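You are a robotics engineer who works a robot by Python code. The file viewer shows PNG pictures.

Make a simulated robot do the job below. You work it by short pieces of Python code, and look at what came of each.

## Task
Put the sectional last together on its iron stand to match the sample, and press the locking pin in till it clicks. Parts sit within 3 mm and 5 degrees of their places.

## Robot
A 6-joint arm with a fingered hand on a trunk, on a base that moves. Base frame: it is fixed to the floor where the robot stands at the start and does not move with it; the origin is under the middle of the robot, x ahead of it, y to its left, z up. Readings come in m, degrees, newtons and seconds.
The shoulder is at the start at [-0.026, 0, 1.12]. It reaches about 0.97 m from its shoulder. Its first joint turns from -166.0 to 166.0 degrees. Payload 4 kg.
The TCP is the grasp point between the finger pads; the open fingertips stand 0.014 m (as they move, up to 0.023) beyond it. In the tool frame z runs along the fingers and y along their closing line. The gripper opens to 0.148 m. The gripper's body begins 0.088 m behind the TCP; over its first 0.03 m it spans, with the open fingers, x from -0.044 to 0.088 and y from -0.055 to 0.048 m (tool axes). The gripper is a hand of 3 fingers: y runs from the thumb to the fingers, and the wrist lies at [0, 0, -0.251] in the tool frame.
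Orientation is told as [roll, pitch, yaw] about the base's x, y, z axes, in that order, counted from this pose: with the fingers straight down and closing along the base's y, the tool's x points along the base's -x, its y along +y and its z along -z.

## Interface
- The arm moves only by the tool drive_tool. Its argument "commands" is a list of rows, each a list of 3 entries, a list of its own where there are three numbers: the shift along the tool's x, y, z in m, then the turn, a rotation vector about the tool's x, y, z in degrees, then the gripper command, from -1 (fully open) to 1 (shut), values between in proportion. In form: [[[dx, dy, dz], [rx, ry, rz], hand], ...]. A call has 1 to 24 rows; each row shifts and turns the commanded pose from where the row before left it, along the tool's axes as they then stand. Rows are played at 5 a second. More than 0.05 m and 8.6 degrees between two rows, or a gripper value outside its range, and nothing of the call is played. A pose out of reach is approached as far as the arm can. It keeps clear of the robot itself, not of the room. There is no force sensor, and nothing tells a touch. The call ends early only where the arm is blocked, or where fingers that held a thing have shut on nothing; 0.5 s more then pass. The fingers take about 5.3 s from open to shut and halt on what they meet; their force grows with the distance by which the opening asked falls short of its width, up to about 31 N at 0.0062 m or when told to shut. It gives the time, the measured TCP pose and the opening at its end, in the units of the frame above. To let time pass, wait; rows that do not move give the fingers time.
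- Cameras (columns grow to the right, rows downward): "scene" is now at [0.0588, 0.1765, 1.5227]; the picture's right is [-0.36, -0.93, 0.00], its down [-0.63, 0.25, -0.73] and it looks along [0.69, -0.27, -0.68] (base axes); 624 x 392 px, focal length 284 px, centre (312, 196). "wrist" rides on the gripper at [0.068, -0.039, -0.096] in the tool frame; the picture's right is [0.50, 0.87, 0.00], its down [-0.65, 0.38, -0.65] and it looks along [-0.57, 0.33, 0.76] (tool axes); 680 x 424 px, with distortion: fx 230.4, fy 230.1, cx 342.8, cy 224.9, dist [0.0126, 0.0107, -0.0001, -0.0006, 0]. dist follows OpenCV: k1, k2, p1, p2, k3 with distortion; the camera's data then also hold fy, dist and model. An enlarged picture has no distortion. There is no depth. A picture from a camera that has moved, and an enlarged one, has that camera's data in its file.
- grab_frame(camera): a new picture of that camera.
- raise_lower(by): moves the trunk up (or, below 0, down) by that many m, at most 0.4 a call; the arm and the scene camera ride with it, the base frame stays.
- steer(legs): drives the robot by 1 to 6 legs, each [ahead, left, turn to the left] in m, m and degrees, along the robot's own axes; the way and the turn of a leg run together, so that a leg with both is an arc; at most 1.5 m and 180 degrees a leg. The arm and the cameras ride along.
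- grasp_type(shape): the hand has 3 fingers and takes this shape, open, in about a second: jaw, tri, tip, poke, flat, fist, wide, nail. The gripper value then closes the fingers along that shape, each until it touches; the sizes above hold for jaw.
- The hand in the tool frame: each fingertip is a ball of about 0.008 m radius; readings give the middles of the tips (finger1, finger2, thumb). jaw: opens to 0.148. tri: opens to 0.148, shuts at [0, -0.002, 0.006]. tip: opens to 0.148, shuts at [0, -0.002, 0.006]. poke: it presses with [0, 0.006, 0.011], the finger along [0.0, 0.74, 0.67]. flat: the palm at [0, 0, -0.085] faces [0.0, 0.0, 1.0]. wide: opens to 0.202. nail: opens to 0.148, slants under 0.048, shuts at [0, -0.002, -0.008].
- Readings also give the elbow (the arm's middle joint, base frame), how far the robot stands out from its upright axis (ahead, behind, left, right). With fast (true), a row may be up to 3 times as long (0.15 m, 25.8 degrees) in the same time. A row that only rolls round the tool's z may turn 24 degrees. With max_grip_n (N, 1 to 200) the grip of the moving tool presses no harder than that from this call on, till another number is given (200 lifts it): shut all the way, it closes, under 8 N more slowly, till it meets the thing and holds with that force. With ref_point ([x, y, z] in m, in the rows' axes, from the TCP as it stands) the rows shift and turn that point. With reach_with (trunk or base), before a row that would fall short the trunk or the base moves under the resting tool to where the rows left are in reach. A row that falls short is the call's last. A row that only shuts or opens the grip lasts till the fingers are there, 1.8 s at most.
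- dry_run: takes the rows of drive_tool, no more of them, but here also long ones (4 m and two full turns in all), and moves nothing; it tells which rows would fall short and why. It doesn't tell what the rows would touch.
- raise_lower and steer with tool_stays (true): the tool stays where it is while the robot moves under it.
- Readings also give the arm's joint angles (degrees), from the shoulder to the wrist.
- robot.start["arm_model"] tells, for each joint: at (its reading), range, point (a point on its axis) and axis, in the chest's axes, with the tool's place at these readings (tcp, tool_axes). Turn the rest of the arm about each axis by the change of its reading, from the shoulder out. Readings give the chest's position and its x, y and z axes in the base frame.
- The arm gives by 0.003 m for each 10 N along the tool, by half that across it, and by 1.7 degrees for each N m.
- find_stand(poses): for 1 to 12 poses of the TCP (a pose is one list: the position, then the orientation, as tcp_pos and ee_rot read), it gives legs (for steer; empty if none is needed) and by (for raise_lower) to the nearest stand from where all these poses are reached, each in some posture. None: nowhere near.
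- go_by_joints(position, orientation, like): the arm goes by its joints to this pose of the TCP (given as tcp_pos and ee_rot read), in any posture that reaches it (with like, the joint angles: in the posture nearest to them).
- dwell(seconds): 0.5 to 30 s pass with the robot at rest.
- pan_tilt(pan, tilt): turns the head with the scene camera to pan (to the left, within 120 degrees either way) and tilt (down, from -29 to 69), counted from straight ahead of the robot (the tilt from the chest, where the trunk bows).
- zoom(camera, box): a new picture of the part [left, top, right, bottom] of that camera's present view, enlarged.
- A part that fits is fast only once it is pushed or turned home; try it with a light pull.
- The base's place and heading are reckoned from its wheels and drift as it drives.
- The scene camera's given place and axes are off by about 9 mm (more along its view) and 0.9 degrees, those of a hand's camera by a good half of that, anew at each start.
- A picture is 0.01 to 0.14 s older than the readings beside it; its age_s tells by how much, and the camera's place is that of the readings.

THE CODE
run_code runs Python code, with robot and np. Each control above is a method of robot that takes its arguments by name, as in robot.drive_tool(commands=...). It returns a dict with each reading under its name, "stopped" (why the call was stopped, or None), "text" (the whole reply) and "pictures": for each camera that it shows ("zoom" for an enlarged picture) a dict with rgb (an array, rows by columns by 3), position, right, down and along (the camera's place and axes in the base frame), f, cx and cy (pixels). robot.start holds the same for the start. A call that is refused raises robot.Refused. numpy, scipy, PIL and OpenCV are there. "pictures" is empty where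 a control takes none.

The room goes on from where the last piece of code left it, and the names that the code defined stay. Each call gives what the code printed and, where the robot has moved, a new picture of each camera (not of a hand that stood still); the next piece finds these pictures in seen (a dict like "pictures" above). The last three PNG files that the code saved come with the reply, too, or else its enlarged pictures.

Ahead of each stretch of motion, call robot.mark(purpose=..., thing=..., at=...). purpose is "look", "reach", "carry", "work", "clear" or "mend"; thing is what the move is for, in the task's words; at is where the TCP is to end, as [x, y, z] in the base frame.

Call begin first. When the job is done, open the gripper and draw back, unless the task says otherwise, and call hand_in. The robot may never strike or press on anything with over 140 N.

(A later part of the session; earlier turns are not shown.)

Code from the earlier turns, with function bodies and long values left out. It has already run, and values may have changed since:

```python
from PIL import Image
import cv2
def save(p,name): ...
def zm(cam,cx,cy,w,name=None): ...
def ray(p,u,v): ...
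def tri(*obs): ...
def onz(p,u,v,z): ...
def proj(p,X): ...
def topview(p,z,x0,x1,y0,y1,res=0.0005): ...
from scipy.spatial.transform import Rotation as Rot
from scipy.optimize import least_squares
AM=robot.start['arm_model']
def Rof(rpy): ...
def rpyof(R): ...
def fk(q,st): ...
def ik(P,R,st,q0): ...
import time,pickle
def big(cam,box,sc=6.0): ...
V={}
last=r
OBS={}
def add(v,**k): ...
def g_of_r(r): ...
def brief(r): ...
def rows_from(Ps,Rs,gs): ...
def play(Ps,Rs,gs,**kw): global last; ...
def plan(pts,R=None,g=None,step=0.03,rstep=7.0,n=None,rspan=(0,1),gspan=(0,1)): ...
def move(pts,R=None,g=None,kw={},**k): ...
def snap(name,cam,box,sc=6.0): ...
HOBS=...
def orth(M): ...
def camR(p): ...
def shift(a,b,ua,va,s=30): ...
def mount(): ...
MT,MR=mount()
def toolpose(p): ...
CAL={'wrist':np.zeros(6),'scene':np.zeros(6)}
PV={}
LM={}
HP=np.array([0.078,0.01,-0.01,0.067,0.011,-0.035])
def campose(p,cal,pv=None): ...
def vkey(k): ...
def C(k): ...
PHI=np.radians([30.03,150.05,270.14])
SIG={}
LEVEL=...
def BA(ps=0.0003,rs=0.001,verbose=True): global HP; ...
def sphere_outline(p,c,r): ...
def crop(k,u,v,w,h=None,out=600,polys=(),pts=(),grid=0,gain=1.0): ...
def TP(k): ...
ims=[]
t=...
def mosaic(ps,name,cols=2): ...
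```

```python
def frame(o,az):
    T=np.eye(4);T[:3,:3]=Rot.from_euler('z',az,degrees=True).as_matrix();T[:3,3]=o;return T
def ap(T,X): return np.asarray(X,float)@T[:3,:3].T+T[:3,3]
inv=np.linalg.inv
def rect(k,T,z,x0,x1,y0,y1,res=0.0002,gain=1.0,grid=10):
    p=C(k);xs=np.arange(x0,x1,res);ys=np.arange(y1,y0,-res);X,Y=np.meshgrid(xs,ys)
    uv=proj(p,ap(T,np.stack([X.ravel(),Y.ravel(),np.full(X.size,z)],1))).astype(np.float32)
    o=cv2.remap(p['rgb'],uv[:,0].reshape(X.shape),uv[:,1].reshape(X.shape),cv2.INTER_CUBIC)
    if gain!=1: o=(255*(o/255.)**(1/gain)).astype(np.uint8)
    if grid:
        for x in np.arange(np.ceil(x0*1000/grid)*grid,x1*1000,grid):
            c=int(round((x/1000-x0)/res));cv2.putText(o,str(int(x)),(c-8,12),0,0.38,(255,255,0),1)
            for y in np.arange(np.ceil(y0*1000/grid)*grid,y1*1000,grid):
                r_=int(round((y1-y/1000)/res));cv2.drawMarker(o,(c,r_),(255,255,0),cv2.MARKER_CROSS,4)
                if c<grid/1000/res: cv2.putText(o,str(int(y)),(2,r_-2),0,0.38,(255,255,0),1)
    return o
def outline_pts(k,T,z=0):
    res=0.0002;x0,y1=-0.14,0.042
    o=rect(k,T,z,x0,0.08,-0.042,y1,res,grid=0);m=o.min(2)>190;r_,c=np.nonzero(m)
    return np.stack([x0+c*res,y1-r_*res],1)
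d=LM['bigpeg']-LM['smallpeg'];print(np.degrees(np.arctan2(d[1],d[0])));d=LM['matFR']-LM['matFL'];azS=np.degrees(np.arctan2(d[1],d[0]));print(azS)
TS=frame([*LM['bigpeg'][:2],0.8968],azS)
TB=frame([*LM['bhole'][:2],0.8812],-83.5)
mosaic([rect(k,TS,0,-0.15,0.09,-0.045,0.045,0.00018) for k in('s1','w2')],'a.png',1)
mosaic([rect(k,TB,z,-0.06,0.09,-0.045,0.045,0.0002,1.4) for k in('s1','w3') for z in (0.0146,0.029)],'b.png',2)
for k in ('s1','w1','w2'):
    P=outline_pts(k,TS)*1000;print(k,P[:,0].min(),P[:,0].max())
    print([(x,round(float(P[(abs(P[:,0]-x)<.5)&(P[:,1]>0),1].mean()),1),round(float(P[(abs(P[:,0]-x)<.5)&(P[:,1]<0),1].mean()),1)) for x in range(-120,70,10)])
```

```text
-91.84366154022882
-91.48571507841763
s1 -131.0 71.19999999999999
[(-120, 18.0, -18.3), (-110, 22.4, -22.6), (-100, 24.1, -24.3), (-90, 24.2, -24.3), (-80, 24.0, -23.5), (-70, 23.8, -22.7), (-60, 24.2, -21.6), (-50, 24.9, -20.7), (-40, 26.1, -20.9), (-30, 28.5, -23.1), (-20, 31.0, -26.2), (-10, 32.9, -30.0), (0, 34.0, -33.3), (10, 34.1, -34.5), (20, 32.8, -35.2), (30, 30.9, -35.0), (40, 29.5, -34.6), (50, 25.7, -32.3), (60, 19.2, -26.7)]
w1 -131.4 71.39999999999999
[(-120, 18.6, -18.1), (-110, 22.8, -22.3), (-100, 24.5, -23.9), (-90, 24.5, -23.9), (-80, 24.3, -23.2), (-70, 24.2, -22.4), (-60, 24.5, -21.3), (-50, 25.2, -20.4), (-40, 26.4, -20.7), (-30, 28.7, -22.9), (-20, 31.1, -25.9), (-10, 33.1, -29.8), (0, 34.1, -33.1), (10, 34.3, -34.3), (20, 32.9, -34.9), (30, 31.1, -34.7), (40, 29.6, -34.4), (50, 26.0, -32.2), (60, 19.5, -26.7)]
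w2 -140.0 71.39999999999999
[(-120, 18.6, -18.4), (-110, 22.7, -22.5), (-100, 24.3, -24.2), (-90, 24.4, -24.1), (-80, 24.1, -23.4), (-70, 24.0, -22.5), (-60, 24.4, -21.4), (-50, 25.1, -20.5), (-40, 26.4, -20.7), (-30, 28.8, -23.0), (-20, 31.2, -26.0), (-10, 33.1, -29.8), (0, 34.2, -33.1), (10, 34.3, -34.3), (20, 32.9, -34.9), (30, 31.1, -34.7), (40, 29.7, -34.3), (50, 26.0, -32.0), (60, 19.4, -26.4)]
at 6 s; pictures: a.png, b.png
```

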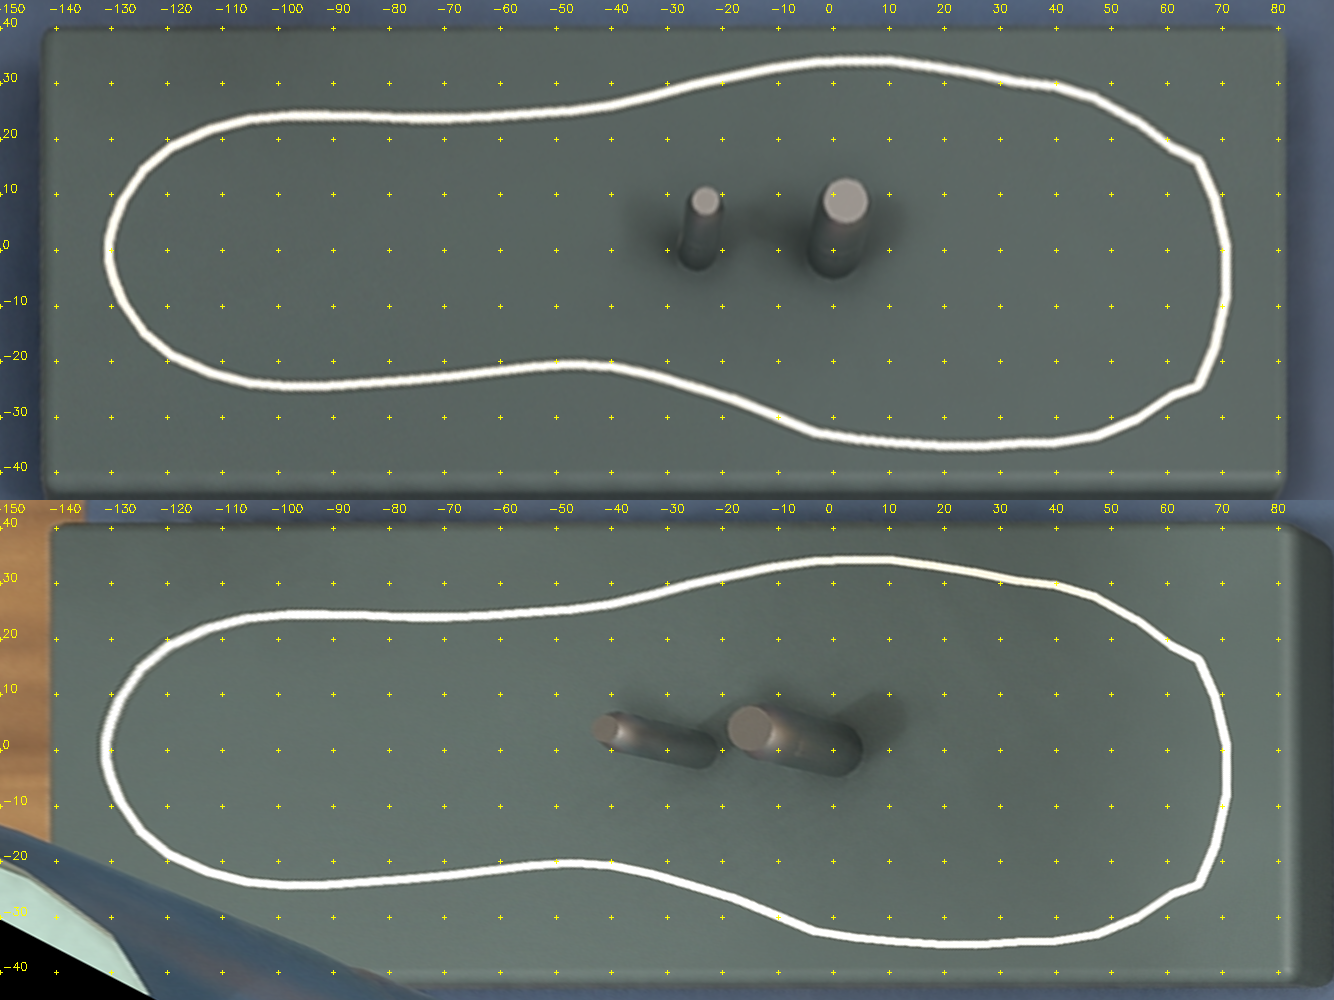

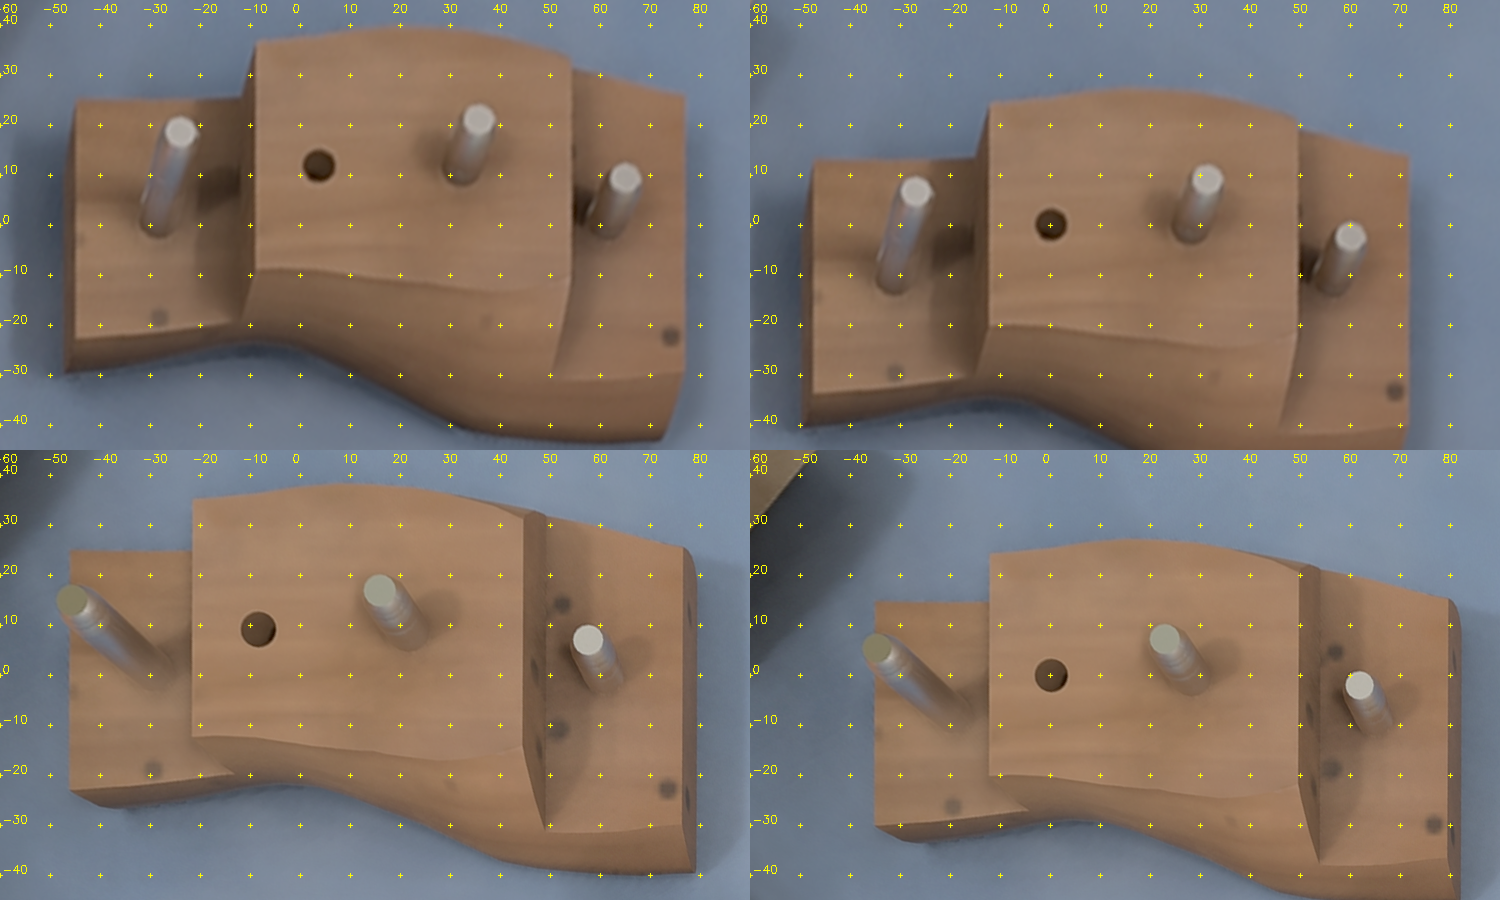

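```python
G=ap(TB,[0.0417,0.0022,0]);print(G)
robot.mark(purpose='reach',thing='middle section of the last',at=[G[0],G[1],0.888])
move([[G[0]-0.012,G[1]-0.011,0.975],[G[0],G[1],0.93]],R=Rof([0,0,6.5]),g=g_of_r(0.054),step=0.02)
snap('w4','wrist',[190,20,520,300],4.5);snap('s4','scene',[236,165,340,270])['key']='w4'
```

```text
[0.8079 0.0407 0.8812]
t 8.5 stopped None tcp [0.8082, 0.0403, 0.9292] rot [-0.1, 0.1, 6.6] open 0.0926 q [-3.6, 41.9, 0.0, 72.6, -0.7, 57.7, -92.4]
 cmd [0.8079 0.0407 0.93  ] [0.  0.  6.5]  meas-cmd mm [ 0.2654 -0.3619 -0.8   ] chest [0.1583, 0.0006, 1.1242]
 tips [[0.0474, 0.0266, 0.0058], [-0.0466, 0.0273, 0.0061], [0.0002, -0.0546, 0.0056]] r [0.0544 0.054  0.0546]
at 9 s; pictures: scene, wrist, w4.png, s4.png
```

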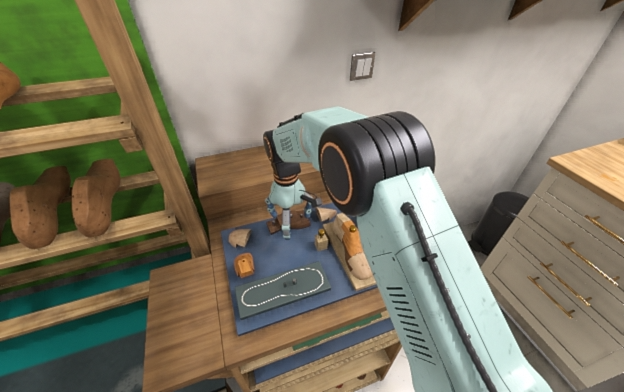

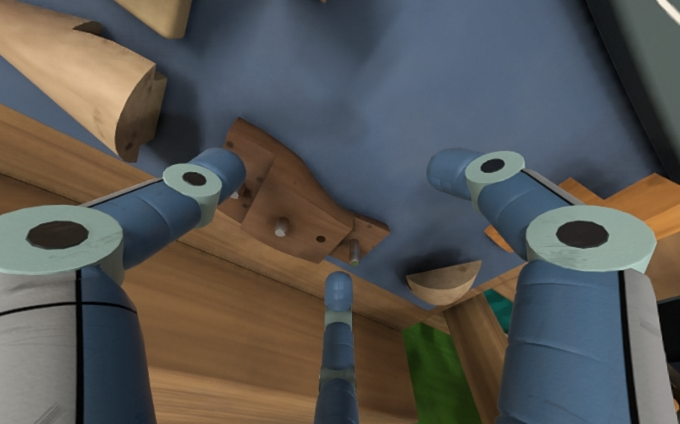

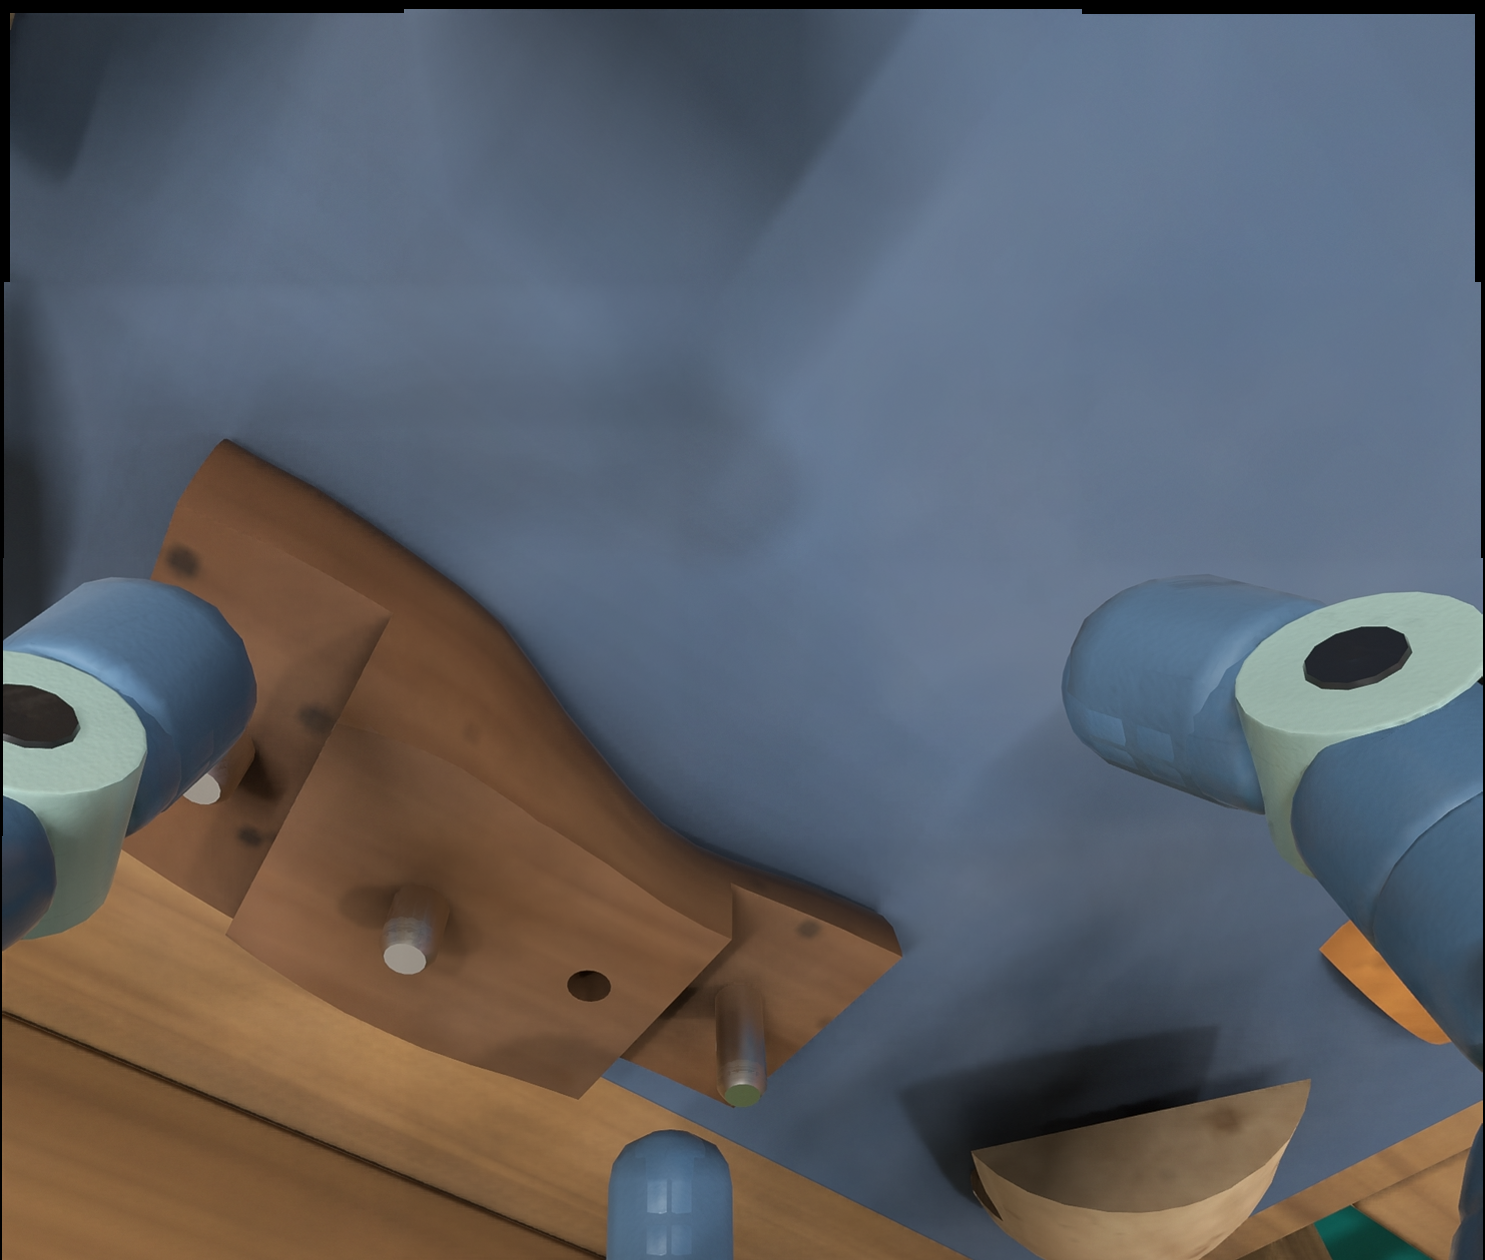

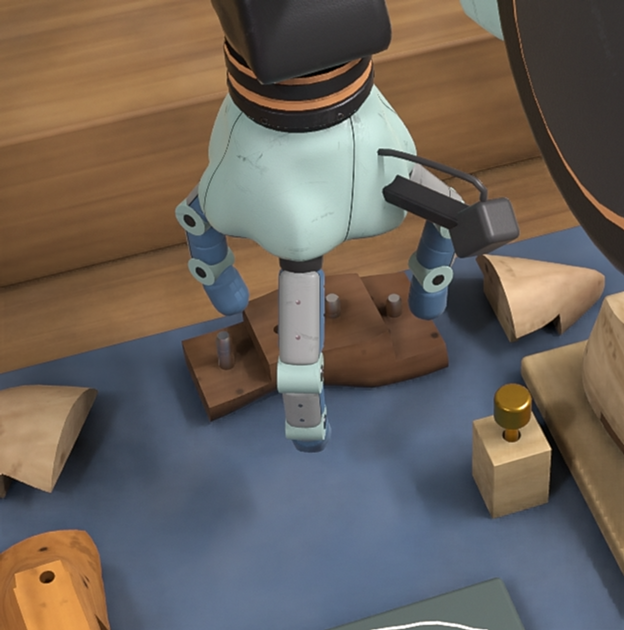

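```python
add('w4',hpeg=(742.5,1095),mpeg=(405,959),bhole=(589,986),b_rearR=(903,955),b_stepR=(732,940),b_stepL=(579,1099),b_fstepL=(226,936),t_L=(1311,1079),t_R=(971,1152),
 bk1=(182.5,560.5),bk2=(809,929),b_inR=(733,884),b_finR=(391,614),bk3=(251,835))
add('w3',bk1=(320,867.5),bk2=(684,1067),b_inR=(635,1038),b_finR=(438,890),bk3=(326,1029))
add('s1',bk1=(538,286.5),bk2=(337.5,359))
for v in ('w1',): OBS['b_fstepR'].pop(v)
OBS['pb2'].pop('s1');OBS['pb1'].pop('s1');OBS['hk1'].pop('s1');OBS['bigpeg']['s1']=(477,568.5)
BA()
for n in LM:
    if n[0]=='b' or 'peg' in n: print(n,ap(inv(TB),LM[n])*1000)
snap('w4f','wrist',[0,0,680,424],2.5)['key']='w4'
def fingerplane(k,fi,off=0):
    t,R=TP(k);c,s=np.cos(PHI[fi]),np.sin(PHI[fi]);T=np.eye(4)
    T[:3,:3]=R@np.array([[c,s,0],[0,0,-1],[-s,c,0]]).T;T[:3,3]=t+R@np.array([0,0.0005,0]);return T
mosaic([rect('w1f',fingerplane('w1f',0),0,0.03,0.1,-0.02,0.06,0.00016),rect('w4f',fingerplane('w4f',0),0,0.03,0.1,-0.02,0.06,0.00016),rect('w4f',fingerplane('w4f',2),0,0.03,0.1,-0.02,0.06,0.00016),
rect('s1h',fingerplane('s1h',1),0,0.03,0.1,-0.02,0.06,0.00016),rect('s4',fingerplane('s4',1),0,0.03,0.1,-0.02,0.06,0.00016),rect('s4',fingerplane('s4',2),0,0.03,0.1,-0.02,0.06,0.00016)],'a.png',3)
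def onplane(k,uv,T,z):
    o,d=ray(C(k),*uv);Ti=inv(T);o=ap(Ti,o);d=Ti[:3,:3]@d;return o+d*(z-o[2])/d[2]
print(onplane('w4',(1357,657),fingerplane('w4',0),-HP[1]),onplane('s4',(200,272),fingerplane('s4',1),-HP[1]),onplane('s4',(189,220),fingerplane('s4',1),-HP[4]),onplane('s4',(438,280),fingerplane('s4',2),HP[1]))
```

```text
s1 rms 5.08 [('bigpeg', [0.7, 3.9]), ('mpeg', [-0.6, -2.9]), ('matFR', [3.7, 0.7]), ('matBR', [3.0, 0.4]), ('matBL', [-3.0, 1.9]), ('b_stepR', [-0.5, -4.4]), ('b_fstepL', [-0.5, -3.4]), ('bk1', [18.2, -31.0]), ('bk2', [1.2, -24.6])]
s2 rms 0.72 []
w1 rms 1.36 [('bigpeg', [2.6, -0.7]), ('mpeg', [-3.4, 2.3]), ('matFL', [-0.4, -3.0]), ('matFR', [1.2, 4.5]), ('b_stepL', [-3.5, 2.6]), ('b_fstepL', [-3.5, 1.0])]
w2 rms 1.62 [('bigpeg', [4.3, -0.5]), ('mpeg', [-4.1, 2.7]), ('bhole', [-3.1, 1.2]), ('b_stepL', [-3.6, 2.1]), ('b_fstepL', [-4.2, 0.7]), ('oL', [-0.1, -3.2]), ('pb2', [-2.3, -3.4]), ('pb3', [-2.7, 1.0])]
w3 rms 18.63 [('tpeg', [2.9, -0.6]), ('matBL', [0.8, -5.2]), ('b_rearR', [-3.1, 2.6]), ('b_stepR', [-4.0, 1.9]), ('t_L', [2.2, -3.7]), ('t_R', [3.3, -1.4]), ('pb3', [4.1, -1.1]), ('bk1', [-36.3, 16.6]), ('bk2', [-87.9, 16.3]), ('b_finR', [-1.6, 95.9]), ('bk3', [34.5, -0.5])]
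w3b rms 13.18 [('matBR', [18.6, -1.6])]
w4 rms 144.07 [('hpeg', [277.1, -17.1]), ('mpeg', [289.5, -7.1]), ('bhole', [269.2, -13.0]), ('b_rearR', [262.1, -30.5]), ('b_stepR', [278.6, -24.1]), ('b_stepL', [254.0, -8.2]), ('b_fstepL', [262.8, 0.9]), ('t_L', [-62.5, 52.5]), ('t_R', [-47.3, 48.2]), ('bk1', [186.8, 0.3]), ('bk2', [122.9, -7.0]), ('b_inR', [51.9, -47.0])]
hand w1f 2 0 [1.8069 1.27  ]
hand w1f 0 1 [-12.2693  -0.0426]
hand s1h 1 0 [-1.6604 -1.3896]
hand s2 1 0 [-1.8313 -0.7143]
hand s2 2 0 [3.1223 0.4809]
hand s2 2 1 [3.3175 0.7475]
hand s2 0 0 [-2.2371 -0.237 ]
hand s3 1 0 [-1.3391 -1.8481]
hand s3 2 0 [ 2.1457 -0.836 ]
hand s3 2 1 [ 3.6388 -1.7173]
wrist [ 0.0033  0.0004  0.0033 -0.003  -0.003   0.0007] sd [0.0003 0.0027 0.0032 0.002  0.0021 0.0013]
scene [-0.0019 -0.0122 -0.008   0.0036 -0.0012  0.0034] sd [0.002  0.0033 0.0032 0.002  0.0029 0.0015]
[ 0.0791  0.0091 -0.0268  0.0671  0.0094 -0.0585]
('wrist', 'w1') [-0.0002 -0.0009  0.0005  0.0005 -0.0011 -0.0009]
('wrist', 'w2') [ 0.0006 -0.0005  0.0007  0.0005 -0.0007 -0.0008]
('wrist', 'w3') [ 0.0002 -0.001   0.0027 -0.002  -0.0004  0.    ]
('wrist', 'w4') [-0.0135 -0.0007 -0.002   0.0001  0.0028  0.0017]
bigpeg [ -21.2938 -159.3869   31.3605]
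smallpeg [ -45.0313 -154.9301   30.5865]
hpeg [-28.7455   1.5901  37.792 ]
mpeg [28.7569  1.4773 40.7223]
tpeg [61.214   0.5978 26.6755]
bhole [ 0.1967  1.7464 29.5885]
b_rearR [-46.2832 -21.5346  15.0744]
b_stepR [-12.2107 -18.0821  29.3027]
b_stepL [-12.059   25.7039  29.8085]
b_fstepL [50.9481 22.6283 29.5678]
b_fstepR [ 49.4223 -20.6425  29.4972]
bk1 [ 83.5877 -25.1396  35.1252]
bk2 [-20.2989   2.9592   4.8834]
b_inR [ 111.4093 -122.6651  218.5702]
b_finR [ 76.6848 -65.4737 117.8585]
bk3 [ 78.7297 -49.1353 109.01  ]
[ 0.0652  0.0245 -0.0091] [ 0.0691  0.0387 -0.0091] [ 0.0708  0.0718 -0.0094] [0.0501 0.0471 0.0091]
at 9 s; pictures: w4f.png, a.png
```

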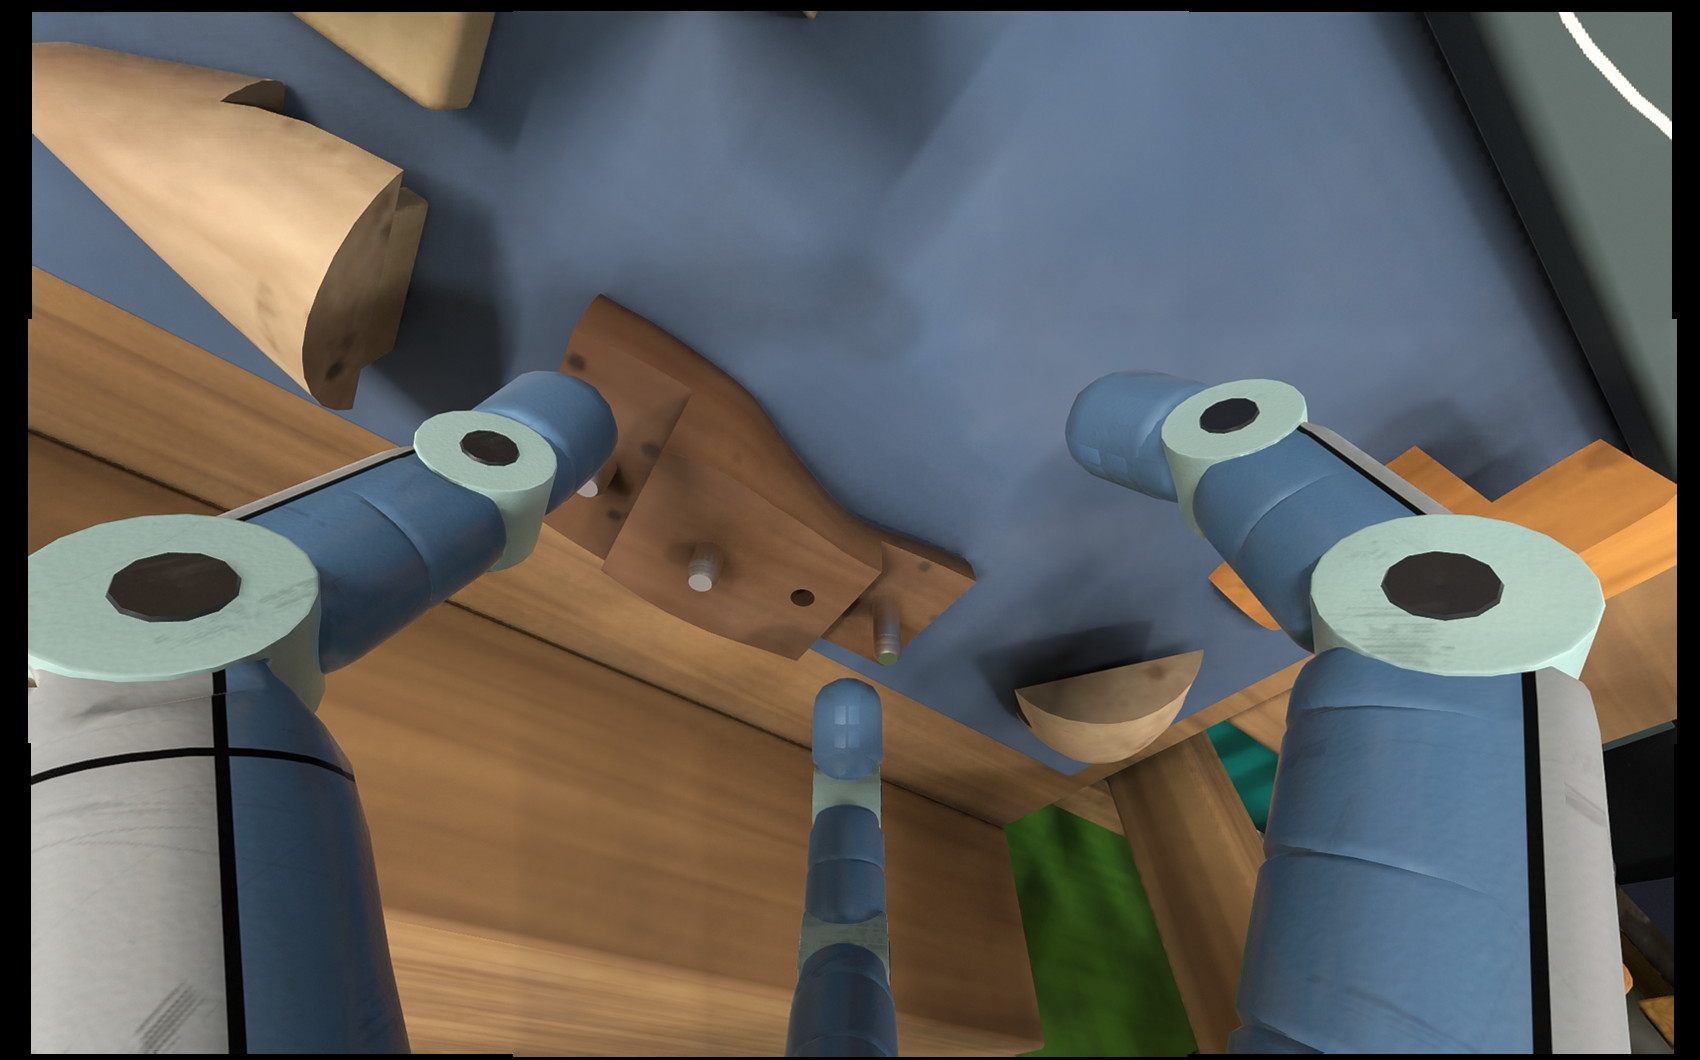

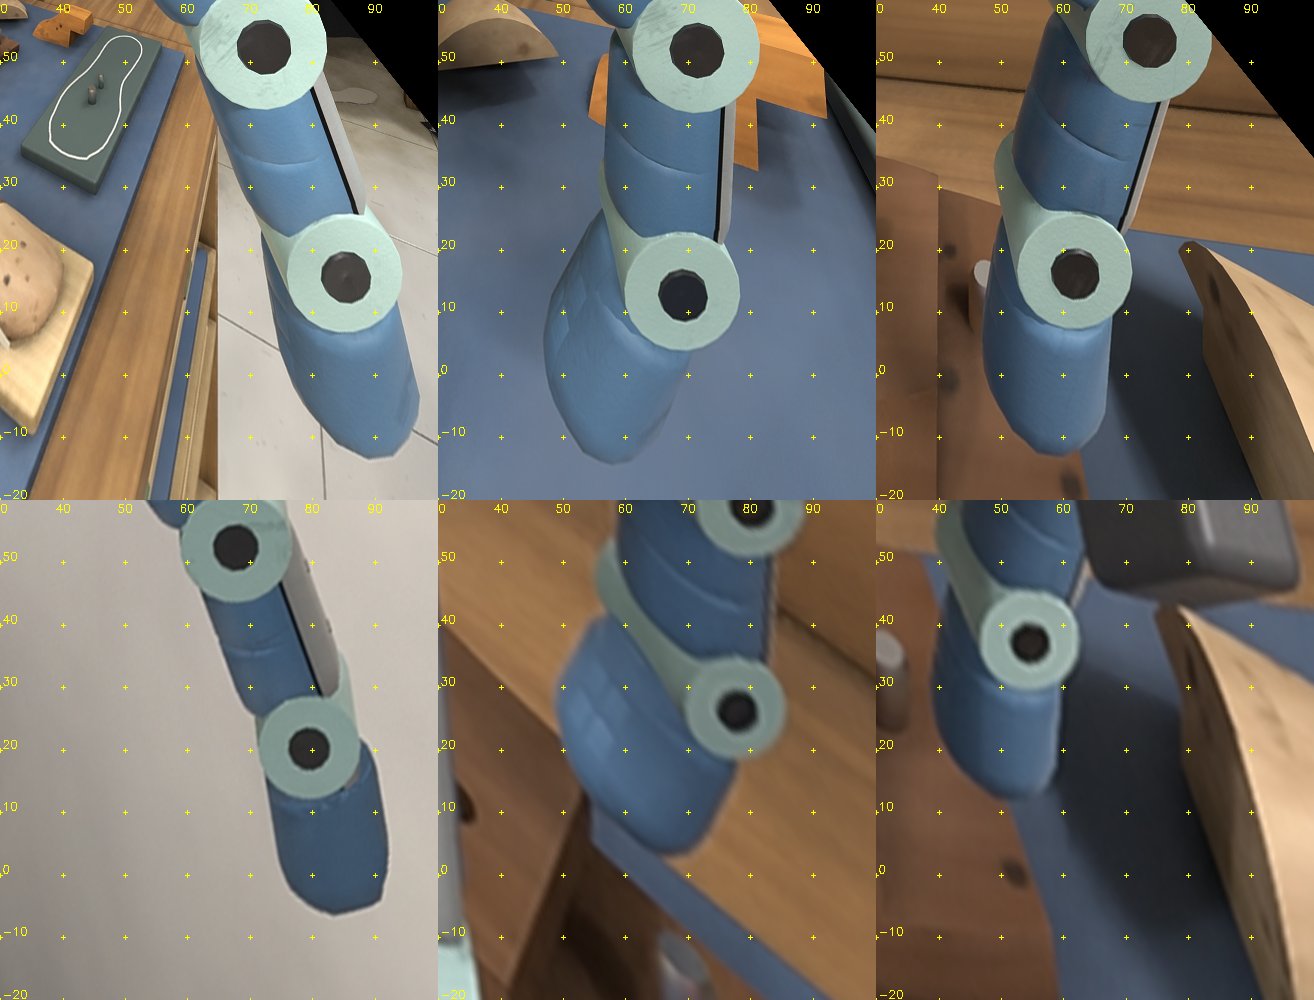

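```python
def part_of(n):
    if n in('hpeg','mpeg','tpeg','bhole') or n.startswith(('b_','bk')): return 'body'
    if n.startswith(('h_','hk')): return 'heel'
    if n.startswith(('t_','tk')): return 'toe'
    if n.startswith(('i_','ik')) or n=='ihole': return 'inst'
    return 'fix'
MOVED={('body','w4'):'body1'}   # (part, stop) -> pose id
POSE={'body1':np.array([0.045,0,0,0,0,0.])};PLANAR={'body1'}
PC={'body':np.array([0.8,0.06,0.895]),'heel':np.array([0.77,-0.2,0.91]),'toe':np.array([0.84,0.18,0.895]),'inst':np.array([0.735,0.19,0.9])}
def poseT(part,x):
    T=np.eye(4);T[:3,:3]=Rot.from_rotvec(x[3:]).as_matrix();T[:3,3]=PC[part]+x[:3]-T[:3,:3]@PC[part];return T
def BA(ps=0.0003,rs=0.001,verbose=True):
    global HP
    names=[n for n,o in OBS.items() if len({vkey(v) for v in o})>=2]
    keys=sorted({vkey(v) for n in names for v in OBS[n]}|{vkey(h[0]) for h in HOBS})
    pid=lambda n,v:MOVED.get((part_of(n),vkey(v)[1]))
    def Cm(n,v):
        q=C(v);i=pid(n,v)
        if i:
            Ti=inv(poseT(part_of(n),POSE[i]));q['position']=ap(Ti,q['position'])
            for a in('right','down','along'): q[a]=Ti[:3,:3]@q[a]
        return q
    X0=[LM[n] if n in LM else tri(*[(Cm(n,v),*uv) for v,uv in OBS[n].items()])[0] for n in names]
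    pids=sorted({pid(n,v) for n in names for v in OBS[n]}-{None})
    x0=np.r_[CAL['wrist'],CAL['scene'],HP,np.concatenate([PV.get(k,np.zeros(6)) for k in keys]+[POSE[i] for i in pids]),np.ravel(X0)]
    o1=18+6*len(keys);o=o1+6*len(pids);views=sorted({v for n in names for v in OBS[n]}|{h[0] for h in HOBS})
    grp={}
    for i,n in enumerate(names):
        for v,uv in OBS[n].items(): grp.setdefault((v,pid(n,v),part_of(n) if pid(n,v) else None),[]).append((i,*uv,SIG.get(n,2. if ('mat' in n or 'pintop' in n) else 1.)))
    grp={k:(np.array(a)[:,0].astype(int),np.array(a)[:,1:3],np.array(a)[:,3]) for k,a in grp.items()}
    CR={v:camR(V[v]) for v in V}
    def cpf(v,cal,pv):
        R=CR[v];return V[v]['position']+R@cal[:3]+pv[:3],cv2.Rodrigues(pv[3:])[0]@R@cv2.Rodrigues(cal[3:])[0]
    def res(x,rep=False):
        cal={'wrist':x[:6],'scene':x[6:12]};hp=x[12:18];pv=dict(zip(keys,x[18:o1].reshape(-1,6)));po=dict(zip(pids,x[o1:o].reshape(-1,6)));X=x[o:].reshape(-1,3)
        cp={v:cpf(v,cal[V[v]['cam']],pv[vkey(v)]) for v in views}
        def pr(v,P):
            t,R=cp[v];c=(np.atleast_2d(P)-t)@R;return V[v]['f']*c[:,:2]/c[:,2:]+[V[v]['cx'],V[v]['cy']]
        out=[]
        for (v,i_,pt),(ii,uv,sg) in grp.items():
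            e=pr(v,ap(poseT(pt,po[i_]),X[ii]) if i_ else X[ii])-uv;out.append((e/sg[:,None]).ravel())
            if rep: print(v,i_ or '','rms %.2f'%np.sqrt((e**2).mean()),[(names[i],np.round(k,1).tolist()) for i,k in zip(ii,e) if np.abs(k).max()>2.5])
        for v,fi,s,j,uv in HOBS:
            wk=V[v].get('key',v);t,R=cpf(wk,np.zeros(6),pv[('wrist',wk)]);R=R@MR.T;t=t-R@MT
            r_,w,z=hp[3*j:3*j+3];c,sn=np.cos(PHI[fi]),np.sin(PHI[fi])
            e=(pr(v,t+R@np.array([r_*c-s*w*sn,0.0005+r_*sn+s*w*c,z]))-uv).ravel()
            out.append(e/(3 if V[v]['cam']=='wrist' else 1))
            if rep and np.abs(e).max()>4: print('hand',v,fi,j,e)
        for g in LEVEL:
            z=X[[names.index(n) for n in g if n in names],2];out.append((z-z.mean())/0.0003)
        for i in pids:
            if i in PLANAR: out.append(po[i][2:5]/[0.0001,0.001,0.001])
        out+= [x[:3]/0.004,x[3:6]/0.008,x[6:9]/0.008,x[9:12]/0.015]
        for k in keys: out+=[pv[k][:3]/(ps if k[0]=='wrist' else 0.0001),pv[k][3:]/(rs if k[0]=='wrist' else 0.0003)]
        return np.concatenate(out)
    s=least_squares(res,x0,x_scale=0.001,max_nfev=8)
    s=least_squares(res,s.x,x_scale=0.001,loss='soft_l1',f_scale=1.5,max_nfev=25);x=s.x
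    CAL['wrist']=x[:6];CAL['scene']=x[6:12];HP=x[12:18];PV.update(zip(keys,x[18:o1].reshape(-1,6)));POSE.update(zip(pids,x[o1:o].reshape(-1,6)));LM.update(zip(names,x[o:].reshape(-1,3)))
    if verbose:
        res(x,True);sd=np.sqrt(np.diag(np.linalg.pinv(s.jac.T@s.jac)))
        print('wrist',x[:6],'sd',sd[:6],'tool',MR@x[:3]);print('scene',x[6:12],'sd',sd[6:12]);print(HP)
        for k in keys: 
            if k[0]=='wrist': print(k[1],PV[k]*1000)
        for i in pids: print(i,POSE[i][:3],np.degrees(POSE[i][3:]))
for n in ('bk1','bk2','b_inR','b_finR','bk3'): LM.pop(n)
PV.clear()
add('s4',hpeg=(223,337),mpeg=(333,298.5),tpeg=(394,298.5),bk1=(434,335),t_L=(51,492),t_R=(97,388))
BA()
TB=frame([*LM['bhole'][:2],LM['matFL'][2]],-83.5)
for n in LM:
    if part_of(n)=='body': print(n,ap(inv(TB),LM[n])*1000)
mosaic([rect('w1f',fingerplane('w1f',0),0,0.03,0.1,-0.02,0.06,0.00016),rect('w4f',fingerplane('w4f',0),0,0.03,0.1,-0.02,0.06,0.00016),rect('w4f',fingerplane('w4f',2),0,0.03,0.1,-0.02,0.06,0.00016),
rect('s1h',fingerplane('s1h',1),0,0.03,0.1,-0.02,0.06,0.00016),rect('s4',fingerplane('s4',1),0,0.03,0.1,-0.02,0.06,0.00016),rect('s4',fingerplane('s4',2),0,0.03,0.1,-0.02,0.06,0.00016)],'a.png',3)
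print(onplane('w4',(1357,657),fingerplane('w4',0),-HP[1]),onplane('s4',(200,272),fingerplane('s4',1),-HP[1]),onplane('s4',(189,220),fingerplane('s4',1),-HP[4]),onplane('s4',(438,280),fingerplane('s4',2),HP[1]))
```

```text
s1  rms 1.01 [('matFR', [3.9, 0.2]), ('matBL', [-3.0, 1.3])]
w1  rms 0.82 [('matFL', [0.4, -2.5])]
w2  rms 0.84 [('b_stepR', [2.6, -0.1]), ('pb3', [-0.7, 2.8]), ('i_inR', [-2.8, 1.6])]
w3  rms 0.59 []
w4 body1 rms 0.42 []
s4 body1 rms 0.75 []
w3b  rms 0.34 []
s2  rms 0.50 []
w4  rms 0.40 []
s4  rms 1.29 [('t_R', [0.5, 2.5])]
wrist [ 0.0029  0.0008  0.0049 -0.003  -0.0025  0.0018] sd [0.0002 0.0029 0.0034 0.0013 0.0013 0.0017] tool [-0.0018  0.0044  0.0032]
scene [-0.0016 -0.0115 -0.0061  0.0031 -0.001   0.0035] sd [0.0013 0.0034 0.0031 0.0017 0.0019 0.0012]
[ 0.0783  0.0083 -0.0263  0.0664  0.0088 -0.058 ]
w1 [ 0.1228  0.1273 -0.0701 -0.2504 -0.5373  0.0686]
w2 [-0.0012 -0.0596  0.4532 -0.4842 -0.154  -0.5851]
w3 [-0.255  -0.3145 -0.0538 -0.1179  0.621   0.2906]
w4 [ 0.1042  0.2139 -0.2379  0.4764  0.0263  0.0445]
body1 [ 0.0427 -0.0284  0.    ] [ 0.0006  0.0009 -4.4529]
hpeg [-28.721    0.0956  36.6534]
mpeg [28.1438 -0.5824 40.0604]
tpeg [60.7272 -0.3458 26.0638]
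bhole [-0.      0.     28.8194]
b_rearR [-46.01   -23.0677  14.5541]
b_stepR [-12.5618 -19.7129  28.5163]
b_stepL [-12.327   24.0993  28.7537]
b_fstepL [49.328  21.1627 28.6521]
b_fstepR [ 48.7925 -21.3126  28.6892]
bk1 [ 73.5451 -23.7232  15.9605]
bk2 [-28.7636 -19.4109  15.5249]
b_inR [-12.5784 -20.7045  16.3658]
b_finR [ 49.3969 -32.2094  16.9971]
bk3 [52.5254 13.0865 15.6136]
[ 0.0641  0.0239 -0.0083] [ 0.0649  0.0238 -0.0083] [ 0.0666  0.0577 -0.0088] [0.0572 0.0268 0.0083]
at 9 s; pictures: a.png
```

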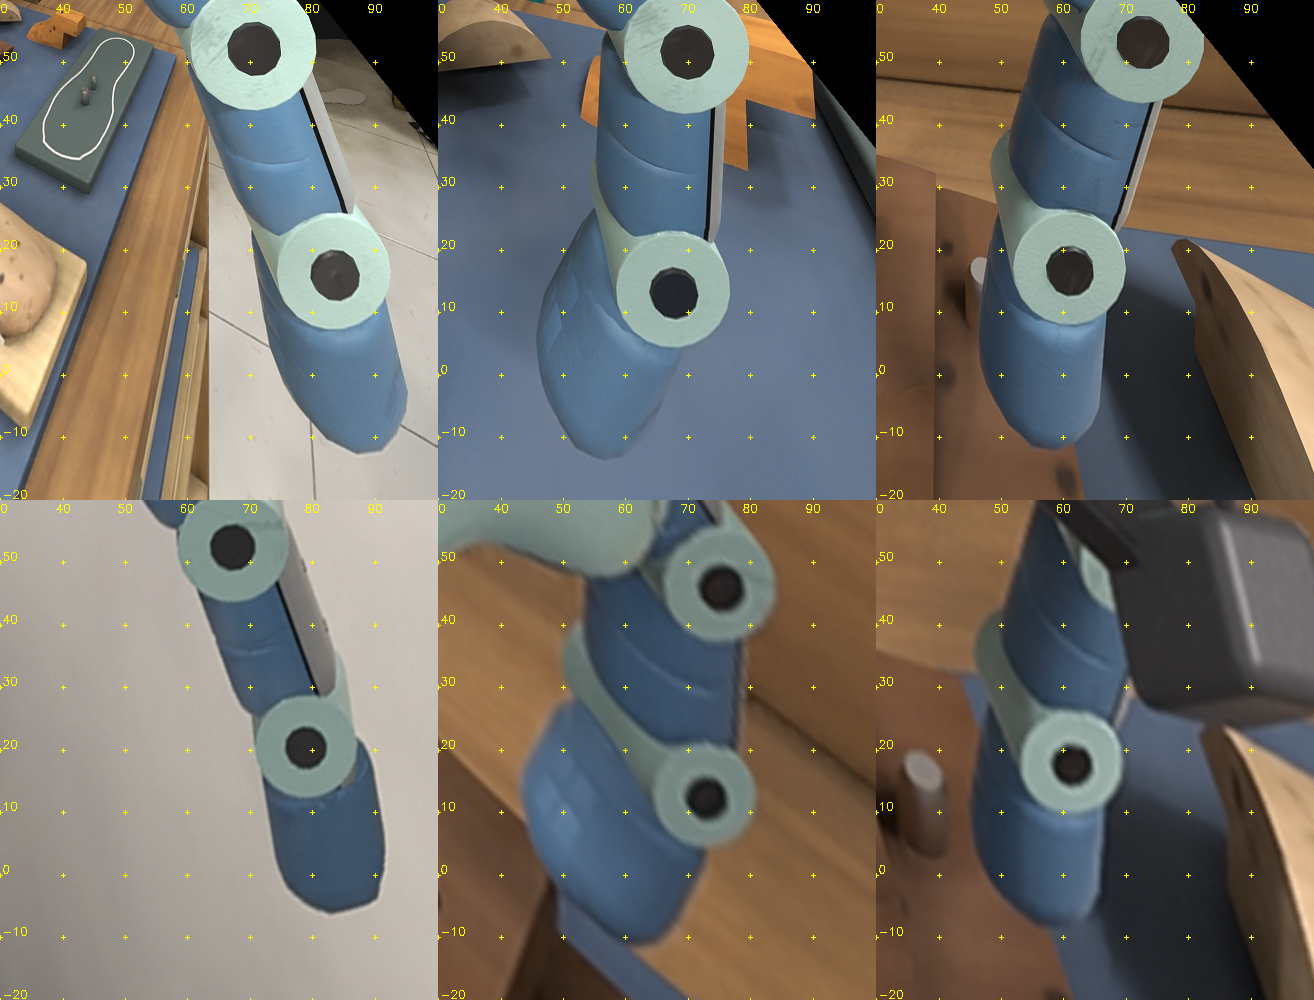

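```python
snap('s4e','scene',[255,105,385,225],6)['key']='w4'
def joint_axes(q,st):
    R=np.eye(3);t=np.zeros(3);out=[];Cc=np.array(st['chest axes']).T
    for i in range(7):
        a=np.array(AM['axis'][i]);p=np.array(AM['point'][i])
        out.append((Cc@(R@p+t)+st['chest position'],Cc@R@a))
        if np.linalg.norm(a)<.5: continue
        Ri=Rot.from_rotvec(a/np.linalg.norm(a)*np.radians(q[i]-AM['at'][i])).as_matrix();t=t+R@(p-Ri@p);R=R@Ri
    return out
ja=joint_axes(last['joint angles'],last);print(ja[3],last['elbow'],ja[5])
p=C('s4e');E=np.array(last['elbow']);a=ja[3][1]
polys=[proj(p,[E-0.06*a,E+0.06*a]),proj(p,[ja[5][0]-0.06*ja[5][1],ja[5][0]+0.06*ja[5][1]])]
im=p['rgb'].astype(int);m=(im[...,0]>110)&(im[...,0]-im[...,2]>45)
nl,lab,stt,cen=cv2.connectedComponentsWithStats(m.astype(np.uint8));print([(i,stt[i].tolist()) for i in range(nl) if stt[i,4]>1500])
Image.fromarray(crop('s4e',390,360,780,720,out=1170,polys=polys)).save('a.png')
```

```text
(array([0.4979, 0.0185, 1.333 ]), array([-0.0633,  0.998 ,  0.0086])) [0.4969, 0.0179, 1.3338] (array([0.8095, 0.0395, 1.1801]), array([-0.0698,  0.9976, -0.0017]))
[(0, [0, 0, 780, 720, 470305]), (3, [397, 225, 187, 371, 8067]), (4, [0, 244, 142, 353, 30749]), (5, [114, 348, 304, 172, 19257]), (17, [366, 521, 99, 81, 4060]), (19, [208, 573, 103, 100, 5051]), (20, [113, 597, 53, 64, 1997]), (23, [0, 609, 109, 94, 6611]), (24, [370, 615, 120, 83, 5619]), (25, [409, 650, 189, 70, 6498])]
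at 9 s; pictures: s4e.png, a.png
```

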